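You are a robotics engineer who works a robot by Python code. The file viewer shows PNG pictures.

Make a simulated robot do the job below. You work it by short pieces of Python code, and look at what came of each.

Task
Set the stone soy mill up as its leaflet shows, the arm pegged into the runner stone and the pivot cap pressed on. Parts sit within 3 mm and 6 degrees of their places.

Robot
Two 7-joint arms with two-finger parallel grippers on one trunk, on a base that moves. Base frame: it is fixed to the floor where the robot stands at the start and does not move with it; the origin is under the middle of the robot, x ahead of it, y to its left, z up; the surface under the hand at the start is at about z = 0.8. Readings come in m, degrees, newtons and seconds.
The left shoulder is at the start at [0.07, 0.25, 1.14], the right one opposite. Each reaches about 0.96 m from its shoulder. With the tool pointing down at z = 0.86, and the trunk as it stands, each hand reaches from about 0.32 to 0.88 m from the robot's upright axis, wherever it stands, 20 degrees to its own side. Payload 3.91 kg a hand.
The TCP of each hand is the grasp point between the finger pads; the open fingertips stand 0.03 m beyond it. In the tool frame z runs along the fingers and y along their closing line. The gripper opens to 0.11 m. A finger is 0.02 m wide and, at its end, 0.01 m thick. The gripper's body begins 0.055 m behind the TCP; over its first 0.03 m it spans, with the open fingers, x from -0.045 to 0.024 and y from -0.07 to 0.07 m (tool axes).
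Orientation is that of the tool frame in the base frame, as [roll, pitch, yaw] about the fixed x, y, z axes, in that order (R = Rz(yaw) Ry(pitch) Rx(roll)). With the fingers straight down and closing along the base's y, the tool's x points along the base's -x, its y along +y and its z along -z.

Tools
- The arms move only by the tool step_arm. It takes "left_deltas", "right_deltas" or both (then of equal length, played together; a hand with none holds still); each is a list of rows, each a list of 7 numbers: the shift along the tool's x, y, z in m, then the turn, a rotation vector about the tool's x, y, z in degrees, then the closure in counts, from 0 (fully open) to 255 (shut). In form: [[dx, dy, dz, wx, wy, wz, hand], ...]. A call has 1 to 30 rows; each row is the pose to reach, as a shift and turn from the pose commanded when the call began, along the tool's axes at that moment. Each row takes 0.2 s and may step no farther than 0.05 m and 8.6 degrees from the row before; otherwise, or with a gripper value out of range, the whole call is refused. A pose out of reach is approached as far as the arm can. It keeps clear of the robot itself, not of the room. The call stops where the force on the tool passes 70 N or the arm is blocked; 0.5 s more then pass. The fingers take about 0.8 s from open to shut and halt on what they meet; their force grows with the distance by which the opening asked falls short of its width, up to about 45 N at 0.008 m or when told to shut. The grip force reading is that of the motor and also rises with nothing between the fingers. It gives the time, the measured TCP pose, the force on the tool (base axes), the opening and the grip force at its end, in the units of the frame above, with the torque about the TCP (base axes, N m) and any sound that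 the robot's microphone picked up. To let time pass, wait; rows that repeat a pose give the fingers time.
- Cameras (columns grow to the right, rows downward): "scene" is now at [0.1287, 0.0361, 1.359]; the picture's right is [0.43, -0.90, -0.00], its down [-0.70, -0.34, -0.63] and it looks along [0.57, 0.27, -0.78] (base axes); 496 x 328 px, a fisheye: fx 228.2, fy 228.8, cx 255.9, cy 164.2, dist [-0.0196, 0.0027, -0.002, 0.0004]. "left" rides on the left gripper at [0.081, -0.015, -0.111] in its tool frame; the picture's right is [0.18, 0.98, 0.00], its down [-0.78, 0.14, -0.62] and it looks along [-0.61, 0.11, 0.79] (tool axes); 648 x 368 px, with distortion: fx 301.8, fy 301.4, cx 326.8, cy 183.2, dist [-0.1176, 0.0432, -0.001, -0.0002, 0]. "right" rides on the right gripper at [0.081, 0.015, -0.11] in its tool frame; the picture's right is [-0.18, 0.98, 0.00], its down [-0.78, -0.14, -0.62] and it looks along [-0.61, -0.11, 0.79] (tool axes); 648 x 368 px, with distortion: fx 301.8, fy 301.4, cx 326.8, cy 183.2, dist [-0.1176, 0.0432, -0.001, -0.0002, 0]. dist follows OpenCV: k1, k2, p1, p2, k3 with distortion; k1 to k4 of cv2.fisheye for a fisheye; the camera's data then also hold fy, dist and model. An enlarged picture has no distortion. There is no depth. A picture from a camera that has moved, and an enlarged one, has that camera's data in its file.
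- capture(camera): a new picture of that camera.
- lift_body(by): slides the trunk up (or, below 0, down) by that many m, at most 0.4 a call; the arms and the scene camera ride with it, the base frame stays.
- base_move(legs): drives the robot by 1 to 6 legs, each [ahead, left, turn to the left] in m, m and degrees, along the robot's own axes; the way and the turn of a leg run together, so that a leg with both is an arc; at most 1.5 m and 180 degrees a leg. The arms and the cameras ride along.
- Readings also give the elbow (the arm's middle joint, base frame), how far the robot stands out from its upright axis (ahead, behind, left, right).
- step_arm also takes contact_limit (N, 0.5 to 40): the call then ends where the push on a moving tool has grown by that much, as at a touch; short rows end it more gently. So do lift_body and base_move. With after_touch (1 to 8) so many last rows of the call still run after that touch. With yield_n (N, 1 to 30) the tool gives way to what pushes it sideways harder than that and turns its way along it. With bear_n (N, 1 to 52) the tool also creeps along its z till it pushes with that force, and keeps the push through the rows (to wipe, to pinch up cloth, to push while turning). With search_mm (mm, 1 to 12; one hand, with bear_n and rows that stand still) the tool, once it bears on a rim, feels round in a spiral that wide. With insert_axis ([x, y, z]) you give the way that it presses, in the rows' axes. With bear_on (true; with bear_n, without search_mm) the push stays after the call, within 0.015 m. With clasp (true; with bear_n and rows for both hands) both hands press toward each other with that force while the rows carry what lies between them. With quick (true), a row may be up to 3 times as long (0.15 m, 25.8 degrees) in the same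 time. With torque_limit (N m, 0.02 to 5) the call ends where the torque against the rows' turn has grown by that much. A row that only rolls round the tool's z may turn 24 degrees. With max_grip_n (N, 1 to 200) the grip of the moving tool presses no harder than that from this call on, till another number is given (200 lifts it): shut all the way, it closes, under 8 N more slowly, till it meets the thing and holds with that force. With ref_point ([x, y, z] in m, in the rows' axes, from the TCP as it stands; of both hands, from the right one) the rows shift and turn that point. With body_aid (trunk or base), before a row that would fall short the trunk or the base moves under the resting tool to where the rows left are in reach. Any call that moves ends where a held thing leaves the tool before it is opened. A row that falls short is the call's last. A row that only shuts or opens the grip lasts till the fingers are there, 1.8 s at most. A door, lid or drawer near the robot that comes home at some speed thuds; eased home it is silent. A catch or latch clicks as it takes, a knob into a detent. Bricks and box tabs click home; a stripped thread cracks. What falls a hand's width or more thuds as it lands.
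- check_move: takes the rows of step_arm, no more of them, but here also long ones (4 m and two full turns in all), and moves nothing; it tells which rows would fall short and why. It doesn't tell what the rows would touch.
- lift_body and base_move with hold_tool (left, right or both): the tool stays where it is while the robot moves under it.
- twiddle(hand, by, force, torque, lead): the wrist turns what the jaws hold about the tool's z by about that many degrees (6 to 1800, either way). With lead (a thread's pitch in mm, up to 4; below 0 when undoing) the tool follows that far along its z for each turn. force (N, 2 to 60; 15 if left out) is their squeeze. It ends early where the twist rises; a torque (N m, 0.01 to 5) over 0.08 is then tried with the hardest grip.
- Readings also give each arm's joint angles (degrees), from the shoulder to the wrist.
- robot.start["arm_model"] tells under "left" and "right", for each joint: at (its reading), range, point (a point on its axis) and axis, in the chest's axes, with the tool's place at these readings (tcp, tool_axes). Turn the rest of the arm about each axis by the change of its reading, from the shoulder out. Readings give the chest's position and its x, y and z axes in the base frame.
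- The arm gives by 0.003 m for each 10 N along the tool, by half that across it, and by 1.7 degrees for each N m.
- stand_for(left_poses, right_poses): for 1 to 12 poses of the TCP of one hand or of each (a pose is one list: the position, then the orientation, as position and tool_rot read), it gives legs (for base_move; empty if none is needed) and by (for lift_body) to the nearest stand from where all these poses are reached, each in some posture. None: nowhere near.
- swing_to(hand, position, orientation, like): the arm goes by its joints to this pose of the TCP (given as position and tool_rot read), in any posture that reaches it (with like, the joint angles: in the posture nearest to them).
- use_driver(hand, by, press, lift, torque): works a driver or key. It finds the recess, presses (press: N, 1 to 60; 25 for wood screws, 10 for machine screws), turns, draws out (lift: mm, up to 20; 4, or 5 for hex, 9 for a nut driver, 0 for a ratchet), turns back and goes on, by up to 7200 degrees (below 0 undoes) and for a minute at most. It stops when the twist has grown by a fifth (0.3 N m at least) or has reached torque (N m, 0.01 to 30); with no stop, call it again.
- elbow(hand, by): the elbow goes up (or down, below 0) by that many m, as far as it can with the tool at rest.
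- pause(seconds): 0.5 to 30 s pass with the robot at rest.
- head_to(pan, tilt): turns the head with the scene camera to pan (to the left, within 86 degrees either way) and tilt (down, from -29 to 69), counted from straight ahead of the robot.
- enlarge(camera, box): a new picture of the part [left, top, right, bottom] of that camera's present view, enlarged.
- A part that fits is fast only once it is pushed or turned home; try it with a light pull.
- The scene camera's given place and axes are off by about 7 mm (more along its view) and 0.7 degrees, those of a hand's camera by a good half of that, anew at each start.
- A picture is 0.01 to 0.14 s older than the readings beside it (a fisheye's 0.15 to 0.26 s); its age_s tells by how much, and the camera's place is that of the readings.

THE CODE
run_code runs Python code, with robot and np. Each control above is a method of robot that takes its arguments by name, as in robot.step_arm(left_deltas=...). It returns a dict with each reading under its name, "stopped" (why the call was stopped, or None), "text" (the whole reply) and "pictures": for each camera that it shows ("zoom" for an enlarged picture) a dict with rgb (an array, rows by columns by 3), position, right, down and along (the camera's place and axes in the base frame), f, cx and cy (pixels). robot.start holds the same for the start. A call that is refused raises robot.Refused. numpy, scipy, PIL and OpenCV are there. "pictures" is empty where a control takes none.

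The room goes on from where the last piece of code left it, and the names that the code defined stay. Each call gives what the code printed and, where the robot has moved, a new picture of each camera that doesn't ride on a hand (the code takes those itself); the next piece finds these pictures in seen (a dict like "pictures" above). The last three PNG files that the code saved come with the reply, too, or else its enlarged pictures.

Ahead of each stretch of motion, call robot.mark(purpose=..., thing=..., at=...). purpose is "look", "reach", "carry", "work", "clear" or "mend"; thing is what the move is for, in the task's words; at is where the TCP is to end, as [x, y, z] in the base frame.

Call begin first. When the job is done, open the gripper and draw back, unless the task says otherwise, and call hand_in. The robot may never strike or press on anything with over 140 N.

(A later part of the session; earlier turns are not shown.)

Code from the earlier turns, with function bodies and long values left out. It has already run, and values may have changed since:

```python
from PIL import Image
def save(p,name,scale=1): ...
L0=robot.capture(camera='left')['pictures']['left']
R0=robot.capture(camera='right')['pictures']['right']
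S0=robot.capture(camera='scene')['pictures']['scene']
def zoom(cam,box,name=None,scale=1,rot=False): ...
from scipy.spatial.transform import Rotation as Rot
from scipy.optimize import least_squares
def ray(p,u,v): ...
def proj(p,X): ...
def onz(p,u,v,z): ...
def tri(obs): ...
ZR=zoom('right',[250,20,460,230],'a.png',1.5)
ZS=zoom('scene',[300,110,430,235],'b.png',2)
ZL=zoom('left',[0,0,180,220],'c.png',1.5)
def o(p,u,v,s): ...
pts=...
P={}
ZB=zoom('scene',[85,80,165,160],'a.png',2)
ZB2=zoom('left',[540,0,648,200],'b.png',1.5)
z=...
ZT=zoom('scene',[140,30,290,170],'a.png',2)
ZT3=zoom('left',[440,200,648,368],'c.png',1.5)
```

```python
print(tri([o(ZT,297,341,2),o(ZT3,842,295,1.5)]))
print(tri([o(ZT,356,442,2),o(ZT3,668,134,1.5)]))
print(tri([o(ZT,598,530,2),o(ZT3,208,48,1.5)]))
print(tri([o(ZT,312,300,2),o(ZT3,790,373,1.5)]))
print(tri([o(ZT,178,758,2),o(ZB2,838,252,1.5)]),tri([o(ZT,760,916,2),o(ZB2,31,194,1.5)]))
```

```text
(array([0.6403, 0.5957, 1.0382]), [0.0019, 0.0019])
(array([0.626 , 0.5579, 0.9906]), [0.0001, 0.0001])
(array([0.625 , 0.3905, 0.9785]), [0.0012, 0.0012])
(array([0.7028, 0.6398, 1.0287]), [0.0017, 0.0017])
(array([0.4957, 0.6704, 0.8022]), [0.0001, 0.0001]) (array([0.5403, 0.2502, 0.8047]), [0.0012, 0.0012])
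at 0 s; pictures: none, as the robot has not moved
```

```python
AM=robot.start['arm_model']
def Rm(e): return Rot.from_euler('xyz',e,degrees=True).as_matrix()
def eul(R): return Rot.from_matrix(R).as_euler('xyz',degrees=True)
def Rz(a): return Rot.from_euler('z',a,degrees=True).as_matrix()
def Ry(a): return Rot.from_euler('y',a,degrees=True).as_matrix()
def Rx(a): return Rot.from_euler('x',a,degrees=True).as_matrix()
def fk(h,q):
    m=AM[h]; R=np.eye(3); t=np.zeros(3); pts=[]
    for i in range(7):
        a=np.array(m['axis'][i]); a=a/np.linalg.norm(a); p=np.array(m['point'][i])
        pts.append(R@p+t)
        Ri=Rot.from_rotvec(a*np.radians(q[i]-m['at'][i])).as_matrix()
        t=R@(p-Ri@p)+t; R=R@Ri
    return R@np.array(m['tcp'])+t, R@np.array(m['tool_axes']).T, np.array(pts)
def ik(h,p,R,base=(0,0,0),cz=1.139,q0=None,w=0.002):
    m=AM[h]; B=Rz(base[2]); c=np.array([base[0],base[1],cz])
    pl=B.T@(np.array(p)-c); Rl=B.T@R
    q0=np.array(m['at'] if q0 is None else q0,float); rg=np.array(m['range'])
    q0=np.clip(q0,rg[:,0]+1,rg[:,1]-1)
    def f(q):
        pp,RR,_=fk(h,q)
        return np.r_[(pp-pl)*100,Rot.from_matrix(Rl.T@RR).as_rotvec()*20,(q-q0)*w]
    s=least_squares(f,q0,bounds=(rg[:,0],rg[:,1]))
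    pp,RR,pts=fk(h,s.x)
    return np.round(s.x),round(float(np.linalg.norm(pp-pl)),4),round(float(np.degrees(np.linalg.norm(Rot.from_matrix(Rl.T@RR).as_rotvec()))),1),B@pts[3]+c
DOWN=np.diag([-1.,1,-1])
def Rd(yaw=0,tilt=0): return Rz(yaw)@Ry(-tilt)@DOWN
print(Rd(0,20)[:,2])
tg={'pin':([0.779,-0.032,0.885],-13),'cap':([0.826,-0.05,0.84],-13),'arm':([0.53,-0.187,0.84],-13),'peg':([0.74,-0.155,0.87],-13),'handle':([0.757,-0.097,0.90],-13),'hopper':([0.737,-0.229,0.86],-13),'mill':([0.485,0.81,0.97],30),'millhi':([0.485,0.81,1.08],30)}
for base in [(0,0,0),(0.02,-0.02,-13)]:
    print(base)
    for k,(p,y) in tg.items(): print(' ',k,ik('left',p,Rd(y),base))
print(robot.stand_for(left_poses=[list(p)+list(eul(Rd(y))) for p,y in tg.values()]))
```

```text
[ 0.342   0.     -0.9397]
(0, 0, 0)
  pin (array([ 83., -15., -80.,  14.,  77., -87.,  15.]), 0.0001, 0.0, array([0.4448, 0.1268, 1.1007]))
  cap (array([ 81., -18., -80.,   6.,  76., -75.,  12.]), 0.0289, 7.6, array([0.4346, 0.1042, 1.0839]))
  arm (array([ 72.,  -8., -85.,  72.,  71., -92.,  66.]), 0.0, 0.0, array([0.4411, 0.1727, 1.0235]))
  peg (array([ 83., -23., -90.,  16.,  85., -82.,  26.]), 0.0118, 3.2, array([0.4234, 0.0747, 1.0966]))
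  handle (array([ 85., -23., -82.,   7.,  80., -86.,  17.]), 0.0021, 0.6, array([0.4251, 0.0749, 1.1131]))
  hopper (array([ 82., -23., -90.,  24.,  84., -75.,  34.]), 0.0369, 9.7, array([0.4224, 0.0747, 1.0889]))
  mill (array([ 76.,  79., -67.,  55.,  83., -96.,   5.]), 0.0, 0.0, array([0.1582, 0.6387, 1.1248]))
  millhi (array([  91.,   76.,  -66.,   51.,   74., -110.,    3.]), 0.0, 0.0, array([0.1824, 0.6323, 1.1508]))
(0.02, -0.02, -13)
  pin (array([ 78.,  21., -77.,  60.,  76., -92.,  38.]), 0.0, 0.0, array([0.5319, 0.2441, 1.0655]))
  cap (array([ 78.,  10., -79.,  38.,  76., -86.,  27.]), 0.0, 0.0, array([0.5309, 0.1722, 1.0603]))
  arm (array([ 69.,  11., -81.,  92.,  70., -95.,  78.]), 0.0, 0.0, array([0.5155, 0.1823, 1.0028]))
  peg (array([ 78.,   7., -79.,  53.,  75., -91.,  45.]), 0.0, 0.0, array([0.5284, 0.1492, 1.0617]))
  handle (array([ 79.,  14., -77.,  59.,  76., -93.,  43.]), 0.0, 0.0, array([0.5348, 0.1991, 1.0731]))
  hopper (array([ 79.,  -6., -81.,  36.,  75., -88.,  41.]), 0.0, 0.0, array([0.5054, 0.0597, 1.0706]))
  mill (array([ 78., 101., -79.,  58.,  92., -91.,  -0.]), 0.0, 0.0, array([0.1751, 0.6069, 1.1549]))
  millhi (array([  81.,   97.,  -59.,   54.,   77., -109.,   -3.]), 0.0, 0.0, array([0.1991, 0.6041, 1.1552]))
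{'stopped': None, 'text': 'legs: [[0.075, 0.075, 0.0], [0.0, 0.0, -30.0]]\nby: 0.0', 'legs': [[0.075, 0.075, 0.0], [0.0, 0.0, -30.0]], 'by': 0.0, 'pictures': {}}
at 0 s; pictures: scene
```

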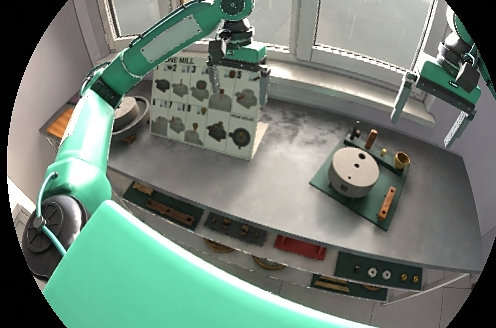

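```python
from PIL import ImageDraw
def draw(p,name,pts=(),lines=(),scale=2,col=(255,0,0)):
    im=Image.fromarray(p['rgb']).resize((int(p['rgb'].shape[1]*scale),int(p['rgb'].shape[0]*scale)),Image.LANCZOS)
    d=ImageDraw.Draw(im)
    for X in pts:
        u,v=(proj(p,X)[0]+0.5)*scale-0.5; d.line([u-5,v,u+5,v],fill=col); d.line([u,v-5,u,v+5],fill=col)
    for L in lines:
        uv=(proj(p,L)+0.5)*scale-0.5; d.line([tuple(x) for x in uv],fill=col)
    im.save(name)
st=robot.start
pL=np.array(st['left_position']); RL=Rm(st['left_tool_rot'])
print(RL.T@(L0['position']-pL), RL.T@L0['right'],RL.T@L0['down'],RL.T@L0['along'])
print(st['left_position'],st['left_tool_rot'])
F1=zoom('left',[150,90,260,215]); F2=zoom('left',[390,130,500,255])
def pad(y): return np.array([pL+RL@np.array(v) for v in [(0.01,y,-0.05),(0.01,y,0.03),(-0.01,y,0.03),(-0.01,y,-0.05)]])
draw(F1,'a.png',lines=[pad(-0.055)],scale=1.5); draw(F2,'b.png',lines=[pad(0.055)],scale=1.5)
```

```text
[ 0.0815 -0.0147 -0.1124] [ 0.1773  0.9841 -0.0013] [-0.7755  0.1388 -0.6158] [-0.606   0.1103  0.7879]
[0.5088, 0.2587, 1.0935] [-179.9, -0.1, 180.0]
at 0 s; pictures: a.png, b.png
```

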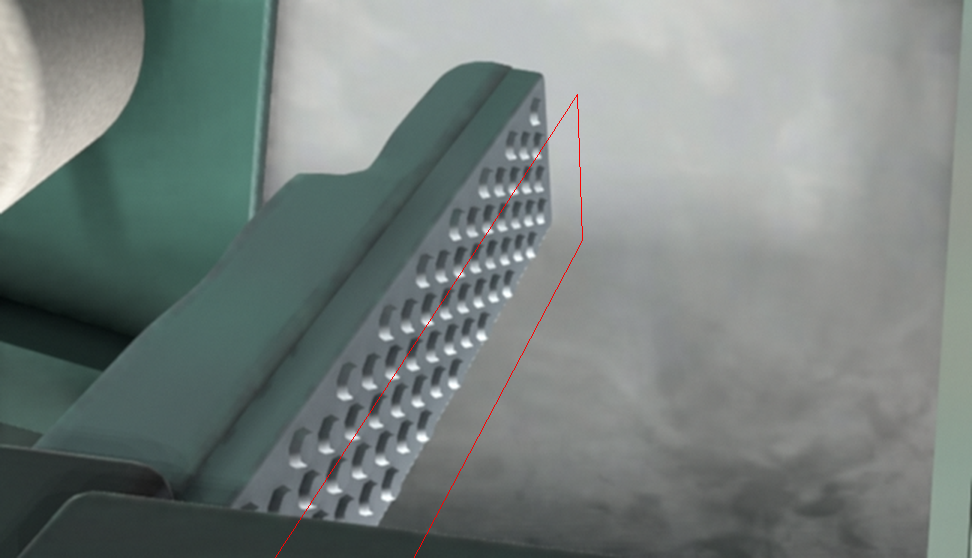

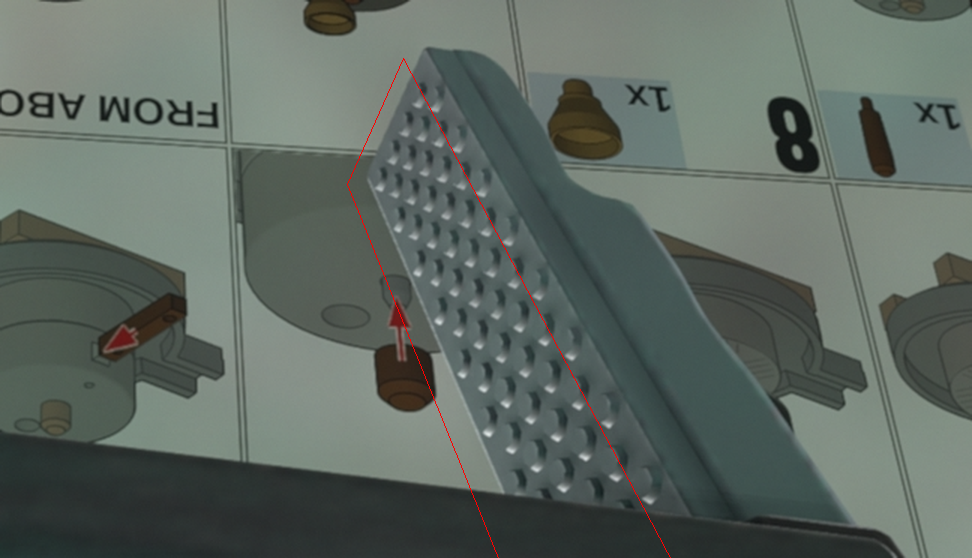

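```python
tg={'pin':([0.779,-0.032,0.905],-13),'cap':([0.826,-0.05,0.838],-13),'caphi':([0.826,-0.05,0.96],-13),'arm':([0.53,-0.187,0.84],-13),'peg':([0.74,-0.155,0.875],-13),'handle':([0.757,-0.097,0.91],-13),'hopper':([0.737,-0.229,0.86],-20),'mill':([0.485,0.81,0.98],30),'millhi':([0.485,0.81,1.1],30),'feed':([0.53,0.815,1.08],10),'armin':([0.3,0.80,0.96],4)}
for base in [(0,0,-13),(0,-0.03,-10),(-0.01,0,-16),(0.02,-0.05,-6)]:
    print(base)
    for k,(p,y) in tg.items(): print(' ',k,ik('left',p,Rd(y),base,cz=1.17))
```

```text
(0, 0, -13)
  pin (array([ 78.,  15., -78.,  51.,  76., -90.,  34.]), 0.0, 0.0, array([0.5139, 0.227 , 1.0985]))
  cap (array([ 78.,  -5., -80.,   8.,  77., -80.,  12.]), 0.0006, 0.2, array([0.488 , 0.0894, 1.0954]))
  caphi (array([ 86.,   4., -78.,  26.,  78., -91.,  22.]), 0.0, 0.0, array([0.511 , 0.1454, 1.1456]))
  arm (array([ 68.,   8., -82.,  84.,  68., -92.,  74.]), 0.0, 0.0, array([0.4903, 0.1814, 1.0254]))
  peg (array([ 78.,   1., -80.,  40.,  75., -87.,  39.]), 0.0, 0.0, array([0.4984, 0.125 , 1.09  ]))
  handle (array([ 79.,   9., -78.,  48.,  76., -90.,  39.]), 0.0, 0.0, array([0.5117, 0.1808, 1.1022]))
  hopper (array([ 80., -20., -81.,   6.,  77., -81.,  20.]), 0.0034, 0.9, array([ 0.4385, -0.0064,  1.108 ]))
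  mill (array([ 77., 100., -81.,  60.,  94., -87.,   3.]), 0.0, 0.0, array([0.1636, 0.6261, 1.1851]))
  millhi (array([  81.,   97.,  -62.,   57.,   80., -107.,    2.]), 0.0, 0.0, array([0.1825, 0.6236, 1.1848]))
  feed (array([  83.,   89.,  -62.,   47.,   75., -105.,  -21.]), 0.0, 0.0, array([0.234 , 0.6121, 1.1775]))
  armin (array([ 90., 126., -93.,  84.,  90., -87., -25.]), 0.0, 0.0, array([-0.0148,  0.6053,  1.1678]))
(0, -0.03, -10)
  pin (array([ 79.,  14., -78.,  50.,  76., -90.,  32.]), 0.0, 0.0, array([0.5019, 0.2141, 1.0996]))
  cap (array([ 78.,  -6., -80.,   6.,  77., -80.,  10.]), 0.0021, 0.6, array([0.4794, 0.0745, 1.0964]))
  caphi (array([ 86.,   2., -78.,  24.,  78., -91.,  18.]), 0.0001, 0.0, array([0.5001, 0.1267, 1.1476]))
  arm (array([ 68.,   9., -83.,  86.,  68., -92.,  72.]), 0.0, 0.0, array([0.4798, 0.1801, 1.0242]))
  peg (array([ 78.,   0., -80.,  41.,  75., -87.,  38.]), 0.0, 0.0, array([0.4904, 0.1179, 1.0893]))
  handle (array([ 79.,   8., -79.,  48.,  76., -90.,  36.]), 0.0, 0.0, array([0.5011, 0.1711, 1.1025]))
  hopper (array([ 79., -21., -81.,   7.,  76., -82.,  18.]), 0.0012, 0.3, array([ 0.4353, -0.0176,  1.1074]))
  mill (array([ 73.,  92., -75.,  51.,  92., -89.,  -2.]), 0.0, 0.0, array([0.1811, 0.5979, 1.1753]))
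  millhi (array([  86.,   88.,  -61.,   46.,   71., -108.,   -5.]), 0.0, 0.0, array([0.2064, 0.5923, 1.179 ]))
  feed (array([  94.,   80.,  -68.,   33.,   69., -104.,  -29.]), 0.0, 0.0, array([0.2621, 0.5736, 1.1846]))
  armin (array([ 88., 119., -93.,  77.,  92., -86., -28.]), 0.0, 0.0, array([-0.0035,  0.5889,  1.1749]))
(-0.01, 0, -16)
  pin (array([ 78.,  19., -77.,  52.,  76., -90.,  35.]), 0.0, 0.0, array([0.5155, 0.2286, 1.0976]))
  cap (array([ 78.,   3., -79.,  16.,  77., -81.,  16.]), 0.0001, 0.0, array([0.4985, 0.1125, 1.0897]))
  caphi (array([ 85.,   9., -78.,  29.,  78., -92.,  23.]), 0.0, 0.0, array([0.5152, 0.1518, 1.1432]))
  arm (array([ 68.,  12., -81.,  85.,  68., -92.,  74.]), 0.0, 0.0, array([0.4928, 0.1817, 1.0253]))
  peg (array([ 77.,   5., -80.,  43.,  75., -87.,  40.]), 0.0, 0.0, array([0.5025, 0.1286, 1.0883]))
  handle (array([ 79.,  13., -78.,  50.,  76., -91.,  39.]), 0.0, 0.0, array([0.5142, 0.183 , 1.1009]))
  hopper (array([ 80., -16., -81.,   8.,  77., -82.,  20.]), 0.0006, 0.2, array([ 0.4442, -0.0071,  1.1067]))
  mill (array([ 79., 102., -84.,  59.,  95., -87.,   2.]), 0.0, 0.0, array([0.1677, 0.6192, 1.1859]))
  millhi (array([  81.,  100.,  -62.,   55.,   80., -106.,    0.]), 0.0, 0.0, array([0.1857, 0.6166, 1.1882]))
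  feed (array([  82.,   92.,  -61.,   45.,   75., -105.,  -23.]), 0.0, 0.0, array([0.2385, 0.6046, 1.1798]))
  armin (array([ 92., 128., -93.,  83.,  89., -88., -26.]), 0.0, 0.0, array([-0.0113,  0.5993,  1.1624]))
(0.02, -0.05, -6)
  pin (array([ 78.,  12., -78.,  53.,  76., -90.,  32.]), 0.0, 0.0, array([0.5042, 0.2166, 1.0972]))
  cap (array([ 77.,  -4., -80.,  17.,  76., -81.,  14.]), 0.0001, 0.0, array([0.4927, 0.1006, 1.0889]))
  caphi (array([ 85.,   1., -78.,  30.,  78., -92.,  21.]), 0.0, 0.0, array([0.5075, 0.1394, 1.1431]))
  arm (array([ 67.,   7., -84.,  88.,  68., -93.,  72.]), 0.0, 0.0, array([0.4824, 0.1804, 1.0205]))
  peg (array([ 77.,  -1., -81.,  46.,  74., -88.,  39.]), 0.0, 0.0, array([0.4969, 0.1239, 1.0857]))
  handle (array([ 79.,   6., -79.,  52.,  76., -91.,  37.]), 0.0, 0.0, array([0.5051, 0.1748, 1.0997]))
  hopper (array([ 78., -17., -82.,  22.,  75., -84.,  25.]), 0.0001, 0.0, array([0.4647, 0.0183, 1.0956]))
  mill (array([ 72.,  87., -71.,  47.,  88., -91.,  -5.]), 0.0, 0.0, array([0.1917, 0.5835, 1.1655]))
  millhi (array([  91.,   83.,  -64.,   42.,   69., -108.,   -8.]), 0.0, 0.0, array([0.2181, 0.577 , 1.1813]))
  feed (array([  98.,   74.,  -73.,   27.,   69., -103.,  -33.]), 0.0, 0.0, array([0.2768, 0.5551, 1.1943]))
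  armin (array([ 86., 114., -92.,  74.,  93., -85., -30.]), 0.0, 0.0, array([0.0054, 0.5773, 1.1804]))
at 0 s; pictures: none, as the robot has not moved
```

```python
from scipy.spatial.transform import Slerp
ST=dict(robot.start)
def upd(r):
    for k,v in r.items():
        if k not in('pictures',): ST[k]=v
    return r
def pose(h): return np.array(ST[h+'_position'],float),Rm(ST[h+'_tool_rot'])
def cnt(gap): return float(np.clip(255*(1-gap/0.11),0,255))
GR={'left':0.,'right':0.}
def dense(p0,R0,g0,wps,blend=0.05):
    # polyline with rounded corners; wps: (pos,R,grip)
    Ps=[np.array(p0,float)]+[np.array(w[0],float) for w in wps]
    Rs=[R0]+[w[1] for w in wps]; Gs=[g0]+[w[2] for w in wps]
    rr=Rot.from_matrix(np.array(Rs)); n=len(wps)
    L=np.array([max(np.linalg.norm(Ps[i+1]-Ps[i]),np.degrees((rr[i].inv()*rr[i+1]).magnitude())*0.05/8.6,1e-4) for i in range(n)])
    s=np.r_[0,np.cumsum(L)]; N=600; t=np.linspace(0,s[-1],N)
    Pm=np.array(Ps); lin=lambda tt,A:np.stack([np.interp(tt,s,A[:,k]) for k in range(A.shape[1])],-1)
    Q=rr.as_quat()
    for i in range(1,len(Q)):
        if Q[i]@Q[i-1]<0: Q[i]=-Q[i]
    Pp=lin(t,Pm); Qq=Slerp(s,rr)(np.clip(t,0,s[-1])).as_quat()
    for i in range(1,n):
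        b=min(blend,L[i-1]/2,L[i]/2); m=(t>s[i]-b)&(t<s[i]+b)
        if not m.any(): continue
        u=((t[m]-s[i]+b)/(2*b))[:,None]
        A=lin(np.array(s[i]-b),Pm); C=lin(np.array(s[i]+b),Pm)
        Pp[m]=(1-u)**2*A+2*u*(1-u)*Pm[i]+u**2*C
    G=np.interp(t,s,Gs)
    return t,Pp,Rot.from_quat(Qq),G
def nrows(Ltot,step): 
    return max(2,int(np.ceil(Ltot/step+1.5)))
def prof(n,ramp=1.5):
    x=np.linspace(0,n,n*20+1); r=min(ramp,n/2)
    v=np.minimum(1,np.minimum(x/r,(n-x)/r)); c=np.cumsum(v); c=(c-c[0])/(c[-1]-c[0])
    return c[20::20]
def torows(p0,R0,Ps,Rs,Gs):
    return [list(map(float,np.r_[R0.T@(p-p0),np.degrees(Rot.from_matrix(R0.T@R).as_rotvec()),round(g)])) for p,R,g in zip(Ps,Rs,Gs)]
def plan(h,wps,step=0.046,n=None,blend=0.05,start=None):
    p0,R0=start if start is not None else pose(h)
    w2=[];Rl=R0;gl=GR[h]
    for w in wps:
        Rl=w[1] if len(w)>1 and w[1] is not None else Rl
        gl=w[2] if len(w)>2 and w[2] is not None else gl
        w2.append((w[0],Rl,gl))
    t,Pp,Rr,G=dense(p0,R0,GR[h],w2,blend)
    if n is None: n=nrows(t[-1],step)
    ss=prof(n)*t[-1]
    Ps=np.stack([np.interp(ss,t,Pp[:,k]) for k in range(3)],-1)
    Rs=Slerp(t,Rr)(np.clip(ss,0,t[-1])).as_matrix()
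    return torows(p0,R0,Ps,Rs,np.interp(ss,t,G))
def show(r,hs=('left','right')):
    print('t',r.get('time'),'stopped:',r['stopped'])
    for h in hs: print(' ',h,r[h+'_position'],r[h+'_tool_rot'],'F',r[h+'_force'],'T',r[h+'_wrist_torque'],'gap',r[h+'_finger_gap'],r[h+'_gripper_force'],'q',r[h+'_joint angles'],'el',r[h+'_elbow'])
    known=('time','left_','right_','trunk travel','robot x','stands out','chest ','head pan')
    for l in r['text'].split('\n'):
        if not l.startswith(known): print('  #',l)
def run(left=None,right=None,**kw):
    a={}
    if left is not None: a['left_deltas']=left
    if right is not None: a['right_deltas']=right
    r=upd(robot.step_arm(**a,**kw))
    if left is not None: GR['left']=left[-1][6]
    if right is not None: GR['right']=right[-1][6]
    show(r,[h for h,x in(('left',left),('right',right)) if x is not None]); return r
def chk(left=None,right=None):
    a={}
    if left is not None: a['left_deltas']=left
    if right is not None: a['right_deltas']=right
    print(robot.check_move(**a)['text'])
rows=plan('left',[([0.62,0.10,1.06],Rd(-8),cnt(0.07)),([0.779,-0.032,0.96],Rd(-13),cnt(0.04)),([0.779,-0.032,0.89],)])
print(len(rows)); chk(left=rows)
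rows=plan('left',[([0.779,-0.032,1.0],Rd(-13))]); chk(left=rows)
```

```text
13
every row is in reach
every row is in reach
at 0 s; pictures: scene
```

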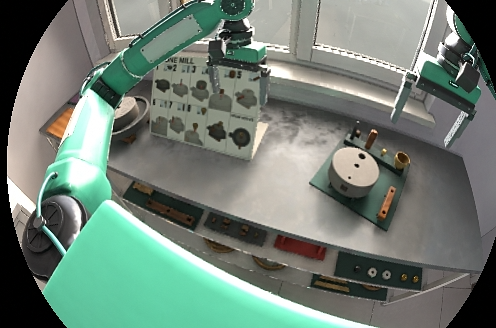

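```python
ZL1=zoom('left',[10,25,110,140]); ZL2=zoom('left',[0,130,110,215])
ZR1=zoom('right',[330,45,440,160]); ZR2=zoom('right',[270,155,430,225]); ZR3=zoom('right',[255,30,330,135])
ZS1=zoom('scene',[322,140,382,200]); ZS2=zoom('scene',[345,115,415,175]); ZS3=zoom('scene',[365,175,415,230])
robot.mark(purpose='reach',thing='pivot pin',at=[0.779,-0.032,0.89])
rows=plan('left',[([0.64,0.10,1.04],Rd(-8),cnt(0.07)),([0.777,-0.032,0.955],Rd(-13),cnt(0.04))],blend=0.1)
r=run(left=rows)
L1=robot.capture(camera='left')['pictures']['left']; save(L1,'a.png',1.5)
LP1=pose('left')
M1=zoom('scene',[75,75,165,160],'b.png',2)
```

```text
t 3.7 stopped: None
  left [0.7775, -0.0327, 0.9582] [-179.9, -0.1, 166.7] F [0.2, 0.4, -0.4] T [0.0, 0.0, 0.02] gap 0.04 0.1 q [88.9, -8.2, -83.4, 28.5, 83.5, -92.0, 23.3] el [0.4648, 0.1715, 1.1393]
  # left joints allow a turn about the tool's z of: [190.0, -150.0]
at 4 s; pictures: scene, a.png, b.png
```

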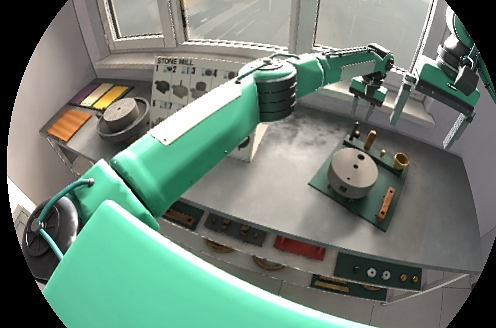

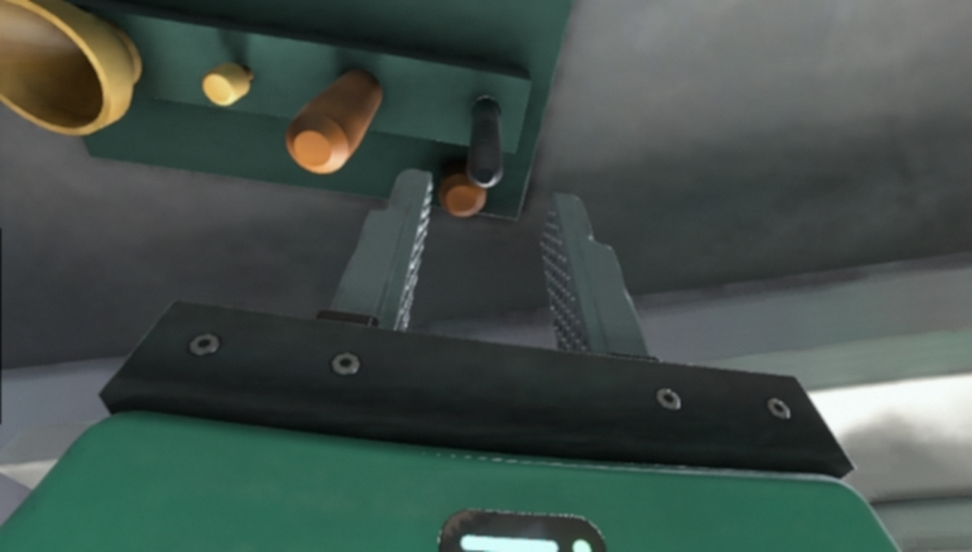

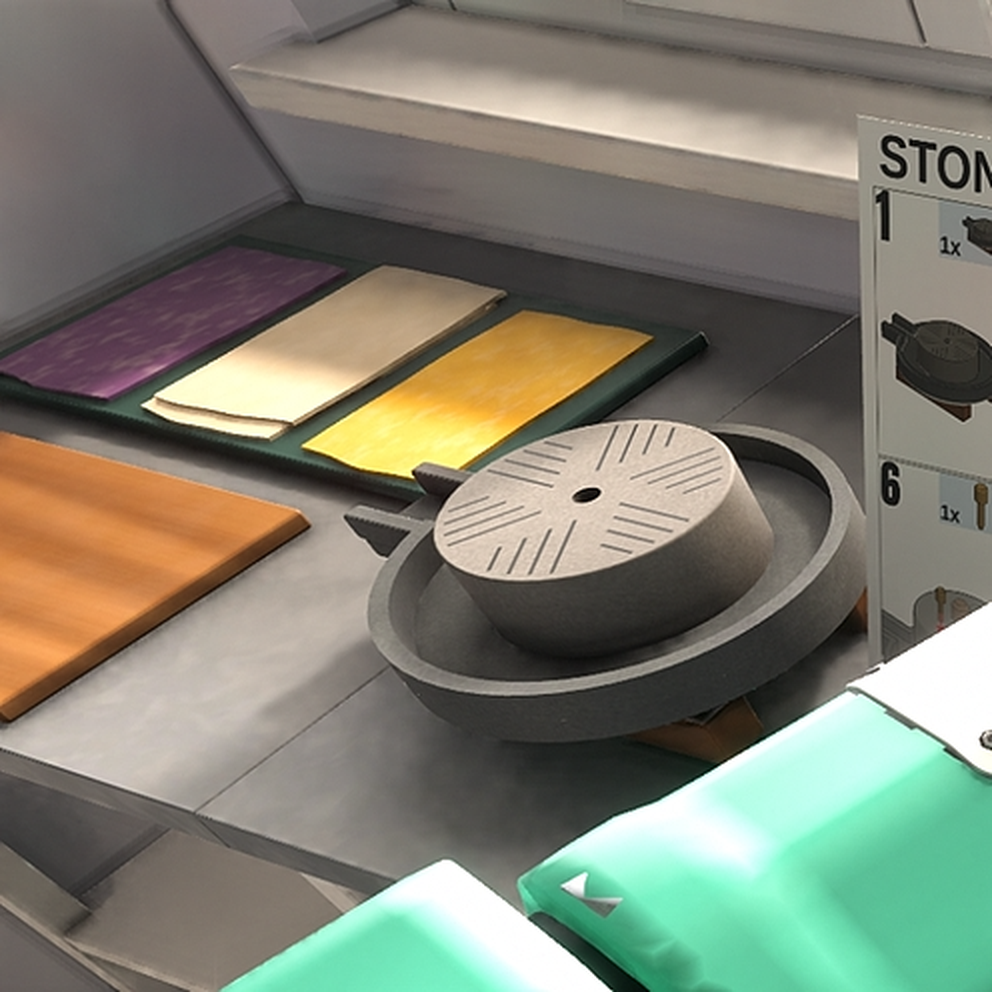

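```python
A1=zoom('left',[255,50,410,175],'a.png',1.5); A2=zoom('left',[110,20,270,130],'b.png',1.5)
save(ZR2,'c.png',1.5)
```

```text
at 4 s; pictures: a.png, b.png, c.png
```

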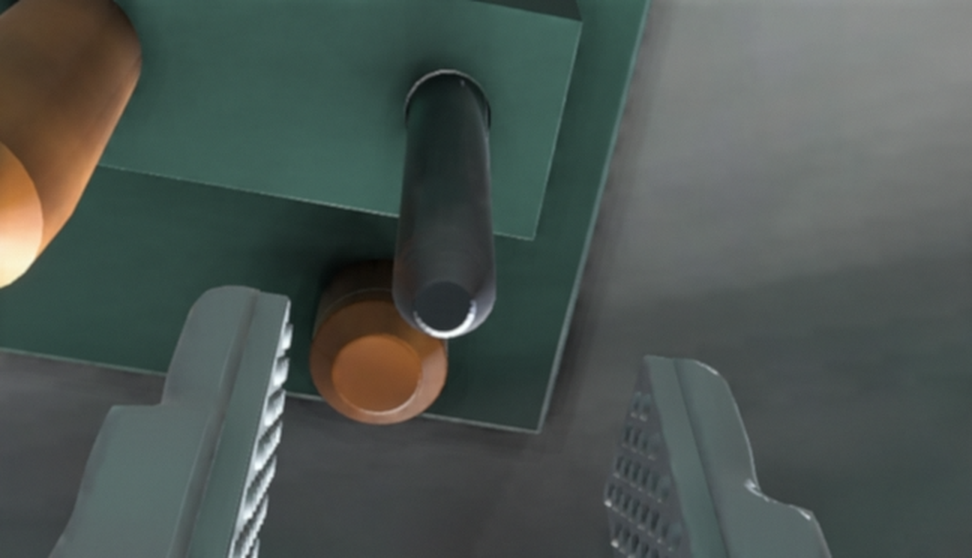

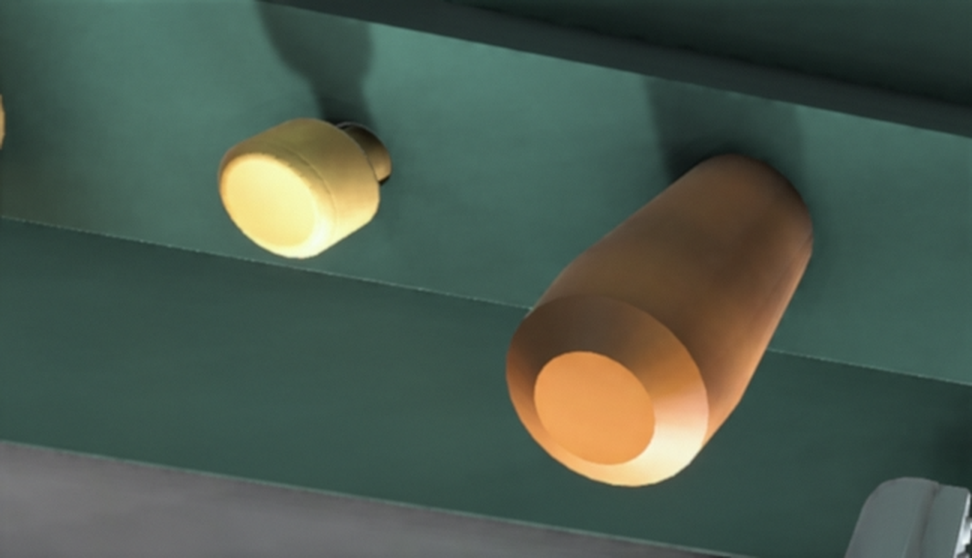

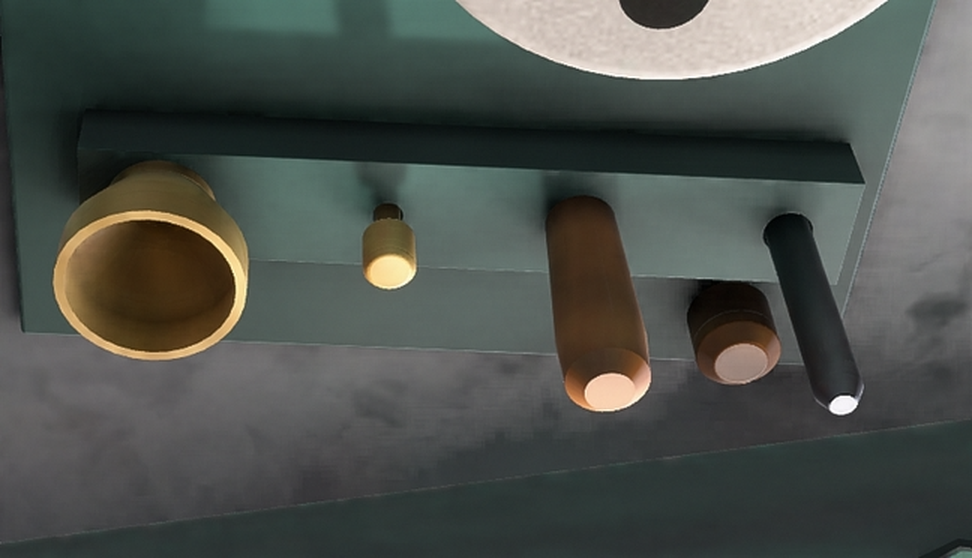

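```python
save(ZS2,'a.png',2); save(ZS1,'b.png',2); save(ZR1,'c.png',1.5)
```

```text
at 4 s; pictures: a.png, b.png, c.png
```

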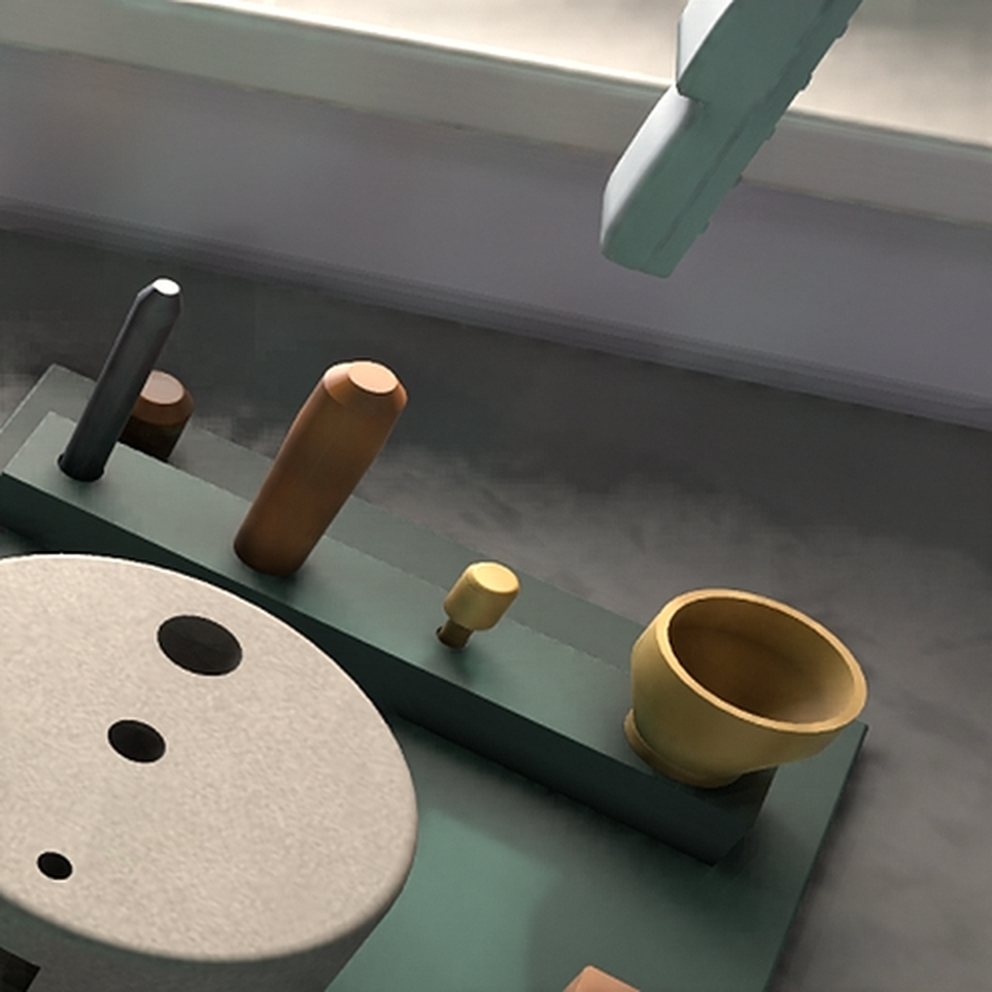

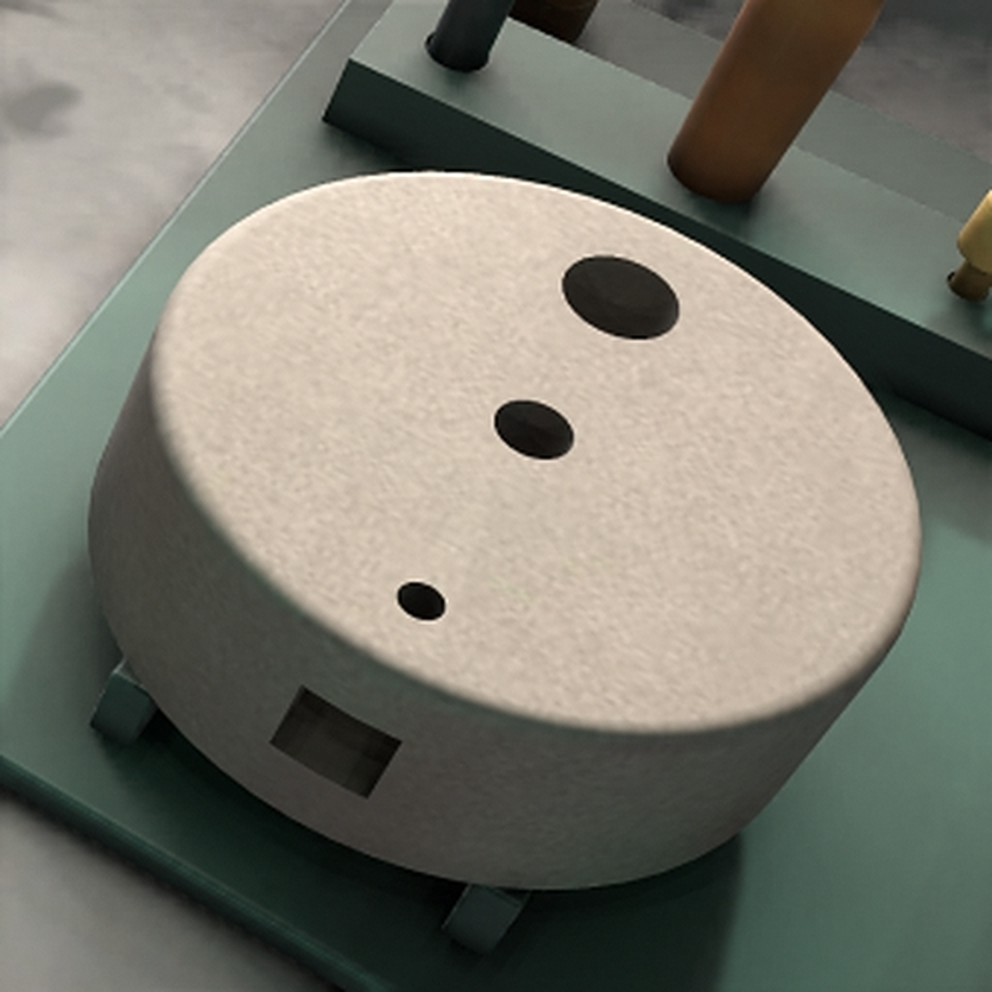

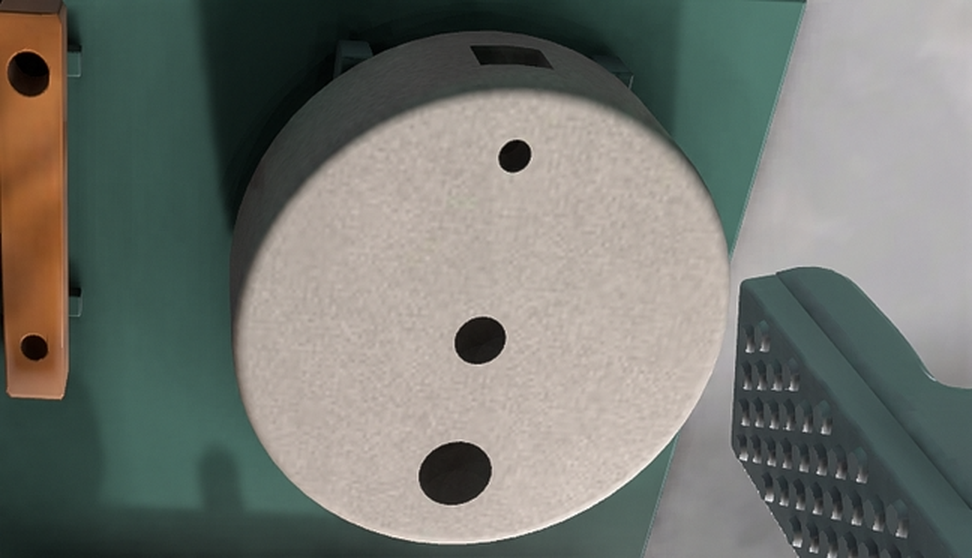

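```python
save(ZL1,'a.png',1.5); save(ZL2,'b.png',1.5); save(ZS3,'c.png',2)
```

```text
at 4 s; pictures: a.png, b.png, c.png
```

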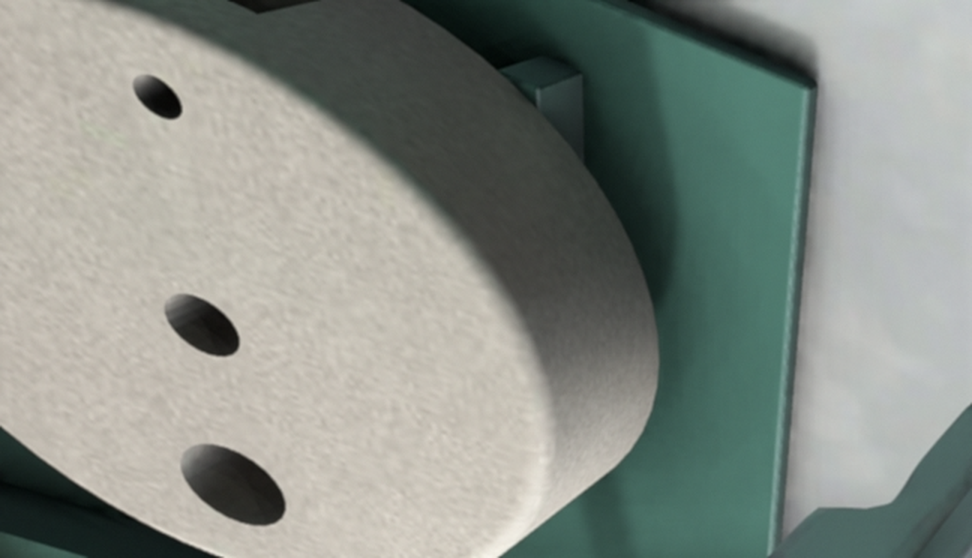

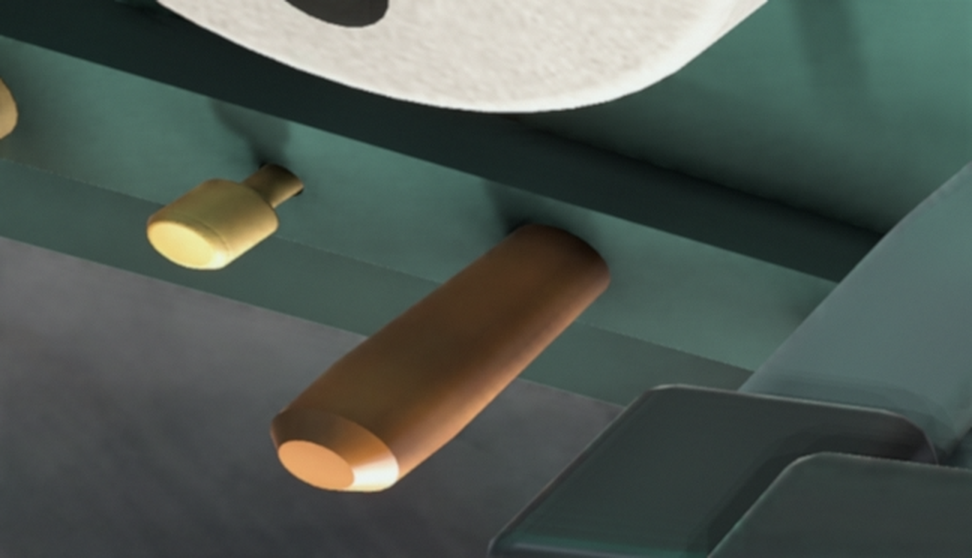

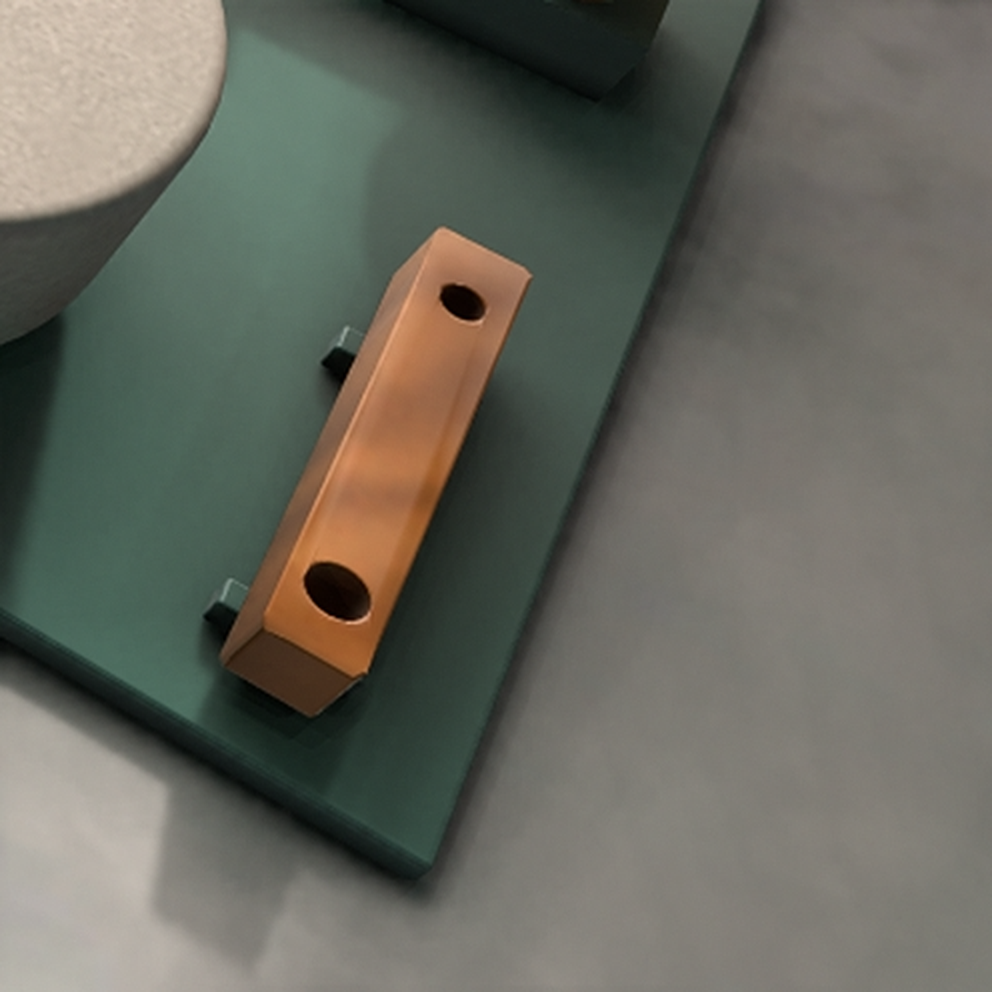

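```python
def axes(p): return np.stack([p['right'],p['down'],p['along']],1).astype(float)
def rel(p,ps): return ps[1].T@(p['position']-ps[0]), ps[1].T@axes(p)
LP0=(np.array(robot.start['left_position']),Rm(robot.start['left_tool_rot'])); RP0=(np.array(robot.start['right_position']),Rm(robot.start['right_tool_rot']))
for p,ps in((L0,LP0),(L1,LP1),(R0,RP0)): print(rel(p,ps)[0],rel(p,ps)[1].T.ravel())
Rn=robot.capture(camera='right')['pictures']['right']; print(rel(Rn,pose('right'))[0],rel(Rn,pose('right'))[1].T.ravel(), Rn['position'],pose('right')[0])
print(axes(A1)-axes(L1), seen['scene']['position'], axes(seen['scene']).T)
```

```text
[ 0.0815 -0.0147 -0.1124] [ 0.1773  0.9841 -0.0013 -0.7755  0.1388 -0.6158 -0.606   0.1103  0.7879]
[ 0.0808 -0.0147 -0.11  ] [ 0.1787  0.9839  0.0003 -0.7752  0.1411 -0.6157 -0.6058  0.1098  0.7879]
[ 0.0802  0.0154 -0.1109] [-0.1788  0.9839 -0.0013 -0.7747 -0.1416 -0.6162 -0.6065 -0.1091  0.7876]
[ 0.0789  0.0137 -0.1116] [-0.1795  0.9838 -0.002  -0.7751 -0.1427 -0.6155 -0.6057 -0.1089  0.7881] [ 0.4066 -0.1089  1.2808] [ 0.4853 -0.1228  1.1691]
[[0. 0. 0.]
 [0. 0. 0.]
 [0. 0. 0.]] [0.1299 0.0345 1.3638] [[ 0.4334 -0.9012 -0.0026]
 [-0.7003 -0.3349 -0.6304]
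 [ 0.5673  0.275  -0.7762]]
at 4 s; pictures: none, as the robot has not moved
```

```python
def orth(M):
    U,_,V=np.linalg.svd(M); return U@V
MOUNT={'left':(np.array([0.0808,-0.0148,-0.1108]),orth(np.array([[0.178,0.984,0],[-0.7752,0.1403,-0.6158],[-0.606,0.1097,0.7879]]).T)),
       'right':(np.array([0.0806,0.0148,-0.1106]),orth(np.array([[-0.178,0.984,0],[-0.7752,-0.1403,-0.6158],[-0.606,-0.1097,0.7879]]).T))}
VIEWS={}  # name -> (cam, pos, axes)
def addview(name,cam,p,ps=None):
    pos=np.array(p['position'],float); A=orth(axes(p))
    if ps is not None:
        pos=(pos+ps[0]+ps[1]@MOUNT[cam][0])/2; A=orth(A+ps[1]@MOUNT[cam][1])
    VIEWS[name]=(cam,pos,A)
def nrm(p,u,v,s):
    _,uu,vv=o(p,u,v,s); _,d=ray(p,uu,vv); c=np.linalg.solve(axes(p),d); return c[:2]/c[2], p['f']*s
OBS=[]; TOBS=[]
def ob(view,p,s,d,sig=1.5):
    for k,(u,v) in d.items():
        xy,f=nrm(p,u,v,s); OBS.append((view,k,xy,sig/f))
def tob(cam,p,s,gap,d,sig=2):
    for (sx,sy),(u,v) in d.items():
        xy,f=nrm(p,u,v,s); TOBS.append((cam,sx,sy,gap,xy,sig/f))
addview('L0','left',L0,LP0); addview('L1','left',L1,LP1); addview('R0','right',R0,RP0); addview('S0','scene',S0)
ob('L1',A1,1.5,dict(pintop=(444,306),captop=(377,373),pinhole=(447,109),rackFL=(582,20),rackBL=(534,239)))
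ob('L1',A2,1.5,dict(pegtop=(269,200),handletop=(594,408)))
ob('R0',ZR2,1.5,dict(pintop=(843,405),captop=(741,362.5),handletop=(609,391),pegtop=(390,271),rackFL=(864,183),hopper=(150,285),pinhole=(789,231)))
ob('R0',ZR1,1.5,dict(center=(480,340),feed=(455,473),peghole=(515,156),armbig=(28,74),armsmall=(34,347.5),sockTL=(553,69),sockTR=(478,64)))
ob('S0',ZS2,2,dict(pintop=(167,287),captop=(160,386.5),handletop=(373,378),pegtop=(492,576),hopper=(761,660),pinhole=(82,463),rackBL=(49,412)))
ob('S0',ZS1,2,dict(center=(534,429.5),feed=(620.5,297),peghole=(421.5,601),rackFL=(351,60),sockTL=(302,686),sockTR=(402,741)))
ob('S0',ZS3,2,dict(armbig=(337,592),armsmall=(463,302)))
ob('L0',ZL1,1.5,dict(center=(202,325),feed=(233,484),peghole=(157.5,96.5),sockTL=(257,14)))
ob('L0',ZL2,1.5,dict(pegtop=(181,244),handletop=(316,464)))
ob('L0',ZB2,1.5,dict(leafBL=(838,252),leafBR=(31,194)),4); ob('S0',ZT,2,dict(leafBL=(178,758),leafBR=(760,916),lpin=(356,442),lcap=(598,530)),4); ob('L0',ZT3,1.5,dict(lpin=(668,134),lcap=(208,48)),4)
tob('left',F1,1.5,0.11,{(1,-1):(543,73),(-1,-1):(551,224)}); tob('left',F2,1.5,0.11,{(1,1):(427,47),(-1,1):(367,176)})
tob('left',A1,1.5,0.04,{(1,-1):(289,297),(1,1):(644,355)})
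tob('right',ZR1,1.5,0.11,{(1,1):(741,281),(-1,1):(732,449)}); tob('right',ZR,1.5,0.11,{(1,-1):(134,320),(-1,-1):(169,396)})
CAL={}
def BA(verbose=True,extra=None):
    cams=['left','right','scene']; vs=list(VIEWS); ks=sorted({x[1] for x in OBS})
    ks=[k for k in ks if len({x[0] for x in OBS if x[1]==k})>1]
    X0=[]
    for k in ks:
        A=np.zeros((3,3));b=np.zeros(3)
        for v,kk,xy,s in OBS:
            if kk==k:
                _,pos,Ax=VIEWS[v]; d=Ax@np.r_[xy,1]; d/=np.linalg.norm(d); M=np.eye(3)-np.outer(d,d); A+=M; b+=M@pos
        X0.append(np.linalg.solve(A,b))
    nv=len(vs); x0=np.r_[np.zeros(18+3+6*nv),np.ravel(X0)]
    def unpack(x):
        C={c:(x[6*i:6*i+3],Rot.from_rotvec(x[6*i+3:6*i+6]).as_matrix()) for i,c in enumerate(cams)}
        V={}
        for i,v in enumerate(vs):
            c,pos,Ax=VIEWS[v]; e=x[21+6*i:27+6*i]
            V[v]=(pos+e[:3]+Ax@C[c][0],Rot.from_rotvec(e[3:]).as_matrix()@Ax@C[c][1])
        return C,V,dict(zip(ks,x[21+6*nv:].reshape(-1,3)))
    def f(x):
        C,V,X=unpack(x); r=[]
        for v,k,xy,s in OBS:
            if k in X:
                c=V[v][1].T@(X[k]-V[v][0]); r+=list((c[:2]/c[2]-xy)/s)
        for cam,sx,sy,gap,xy,s in TOBS:
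            Pt=np.array([sx*(0.01+x[18]),sy*(gap/2+x[19]),0.03+x[20]]); t,A=MOUNT[cam]
            c=(A@C[cam][1]).T@(Pt-t-A@C[cam][0]); r+=list((c[:2]/c[2]-xy)/s)
        for i,c in enumerate(cams):
            k=1 if c=='scene' else 0.6
            r+=list(x[6*i:6*i+3]/(np.array([0.004,0.004,0.007])*k))+list(x[6*i+3:6*i+6]/np.radians(0.5*k))
        r+=[x[18]/0.0005,(x[19]-0.001)/0.001,x[20]/0.0007]
        for i in range(nv):
            e=x[21+6*i:27+6*i]; r+=list(e[:3]/0.0006)+list(e[3:]/np.radians(0.06))
        if extra: r+=list(extra(X))
        return np.array(r)
    s=least_squares(f,x0,x_scale=1e-3,loss='soft_l1',f_scale=2)
    C,V,X=unpack(s.x); CAL.update(C=C,V=V,X=X)
    if verbose:
        for c in cams: print(c,C[c][0],np.degrees(Rot.from_matrix(C[c][1]).as_rotvec()))
        print('finger',s.x[18:21],'rms',np.sqrt(np.mean(s.fun**2)))
        for i,v in enumerate(vs): print(v,s.x[21+6*i:24+6*i],np.degrees(s.x[24+6*i:27+6*i]))
        i=0
        for v,k,xy,sg in OBS:
            if k in X:
                if np.abs(s.fun[i:i+2]).max()>2.5: print('  outlier',v,k,s.fun[i:i+2])
                i+=2
        print('tool res',s.fun[i:i+2*len(TOBS)].round(1))
        for k in ks: print(k,X[k])
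    return X
def lev(X): return [(X['center'][2]-X['feed'][2])/0.0003,(X['center'][2]-X['peghole'][2])/0.0003,(X['armbig'][2]-X['armsmall'][2])/0.0003,(X['rackFL'][2]-X['pinhole'][2])/0.0005,(X['center'][2]-X['center'][2])]
X=BA(extra=lev)
```

```text
left [0.0009 0.0012 0.0053] [-0.029  -0.0313  0.0848]
right [-0.0018  0.0022  0.0068] [ 0.1203  0.1379 -0.0384]
scene [0.0022 0.0006 0.0044] [ 0.2998  0.152  -0.2429]
finger [-0.0002  0.0009 -0.0001] rms 0.4171608472494286
L0 [-0.     -0.0001  0.0001] [-0.0165  0.0011  0.0054]
L1 [ 0.0001 -0.0002 -0.0002] [ 0.0072 -0.0023 -0.0066]
R0 [-0.0001  0.0003  0.0001] [0.0174 0.0074 0.0076]
S0 [ 0. -0. -0.] [-0.0017 -0.0054  0.0013]
tool res [ 0.  -0.1  0.1 -0.1 -0.4 -0.1  0.1  0.2 -0.2 -0.   0.6  0.2  0.   0.2 -0.4 -0.3  0.  -0.4  0.2  0.7]
armbig [ 0.517  -0.1837  0.8349]
armsmall [ 0.6036 -0.2041  0.8349]
captop [ 0.8238 -0.0516  0.8334]
center [ 0.6044 -0.0607  0.8821]
feed [ 0.649  -0.0713  0.8822]
handletop [ 0.7602 -0.0978  0.9063]
hopper [ 0.728  -0.2239  0.8711]
lcap [0.6233 0.3858 0.9821]
leafBL [0.4996 0.666  0.803 ]
leafBR [0.545  0.2501 0.8037]
lpin [0.6259 0.5515 0.992 ]
peghole [ 0.5508 -0.048   0.8821]
pegtop [ 0.7459 -0.1557  0.8579]
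pinhole [ 0.7741 -0.0344  0.8301]
pintop [ 0.7746 -0.0342  0.9081]
rackBL [ 0.7998 -0.0194  0.8279]
rackFL [ 0.7604 -0.0107  0.8295]
sockTL [ 0.5346 -0.0338  0.8652]
sockTR [ 0.5297 -0.0539  0.8654]
at 4 s; pictures: none, as the robot has not moved
```

```python
def corr(p,cam):
    q=dict(p); A=orth(axes(p)); dt,dR=CAL['C'][cam]
    q['position']=p['position']+A@dt; A=A@dR
    q['right'],q['down'],q['along']=A[:,0],A[:,1],A[:,2]; return q
def vpic(p,view):
    q=dict(p); pos,A=CAL['V'][view]; q['position']=pos; q['right'],q['down'],q['along']=A[:,0],A[:,1],A[:,2]; return q
def tpic(p,cam):
    # picture in the tool frame
    q=dict(p); t,A=MOUNT[cam]; dt,dR=CAL['C'][cam]; q['position']=t+A@dt; A=A@dR
    q['right'],q['down'],q['along']=A[:,0],A[:,1],A[:,2]; return q
def hold(rows,g,n=1): return rows+[rows[-1][:6]+[g] for _ in range(n)]
rows=plan('left',[([0.7745,-0.0343,0.897],Rd(-13))],step=0.025)
r=run(left=hold(rows,255))
B1=zoom('left',[255,50,410,215],'a.png',1.5)
B2=zoom('scene',[335,95,395,155],'b.png',2)
```

```text
t 5.3 stopped: None
  left [0.7733, -0.0344, 0.8956] [179.7, 0.1, 167.2] F [0.0, 0.4, -0.8] T [-0.02, -0.01, 0.01] gap 0.0133 44.7 q [83.8, -7.9, -83.9, 29.8, 80.5, -87.9, 24.7] el [0.4612, 0.1779, 1.1029]
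  # left joints allow a turn about the tool's z of: [190.0, -150.0]
at 5 s; pictures: scene, a.png, b.png
```

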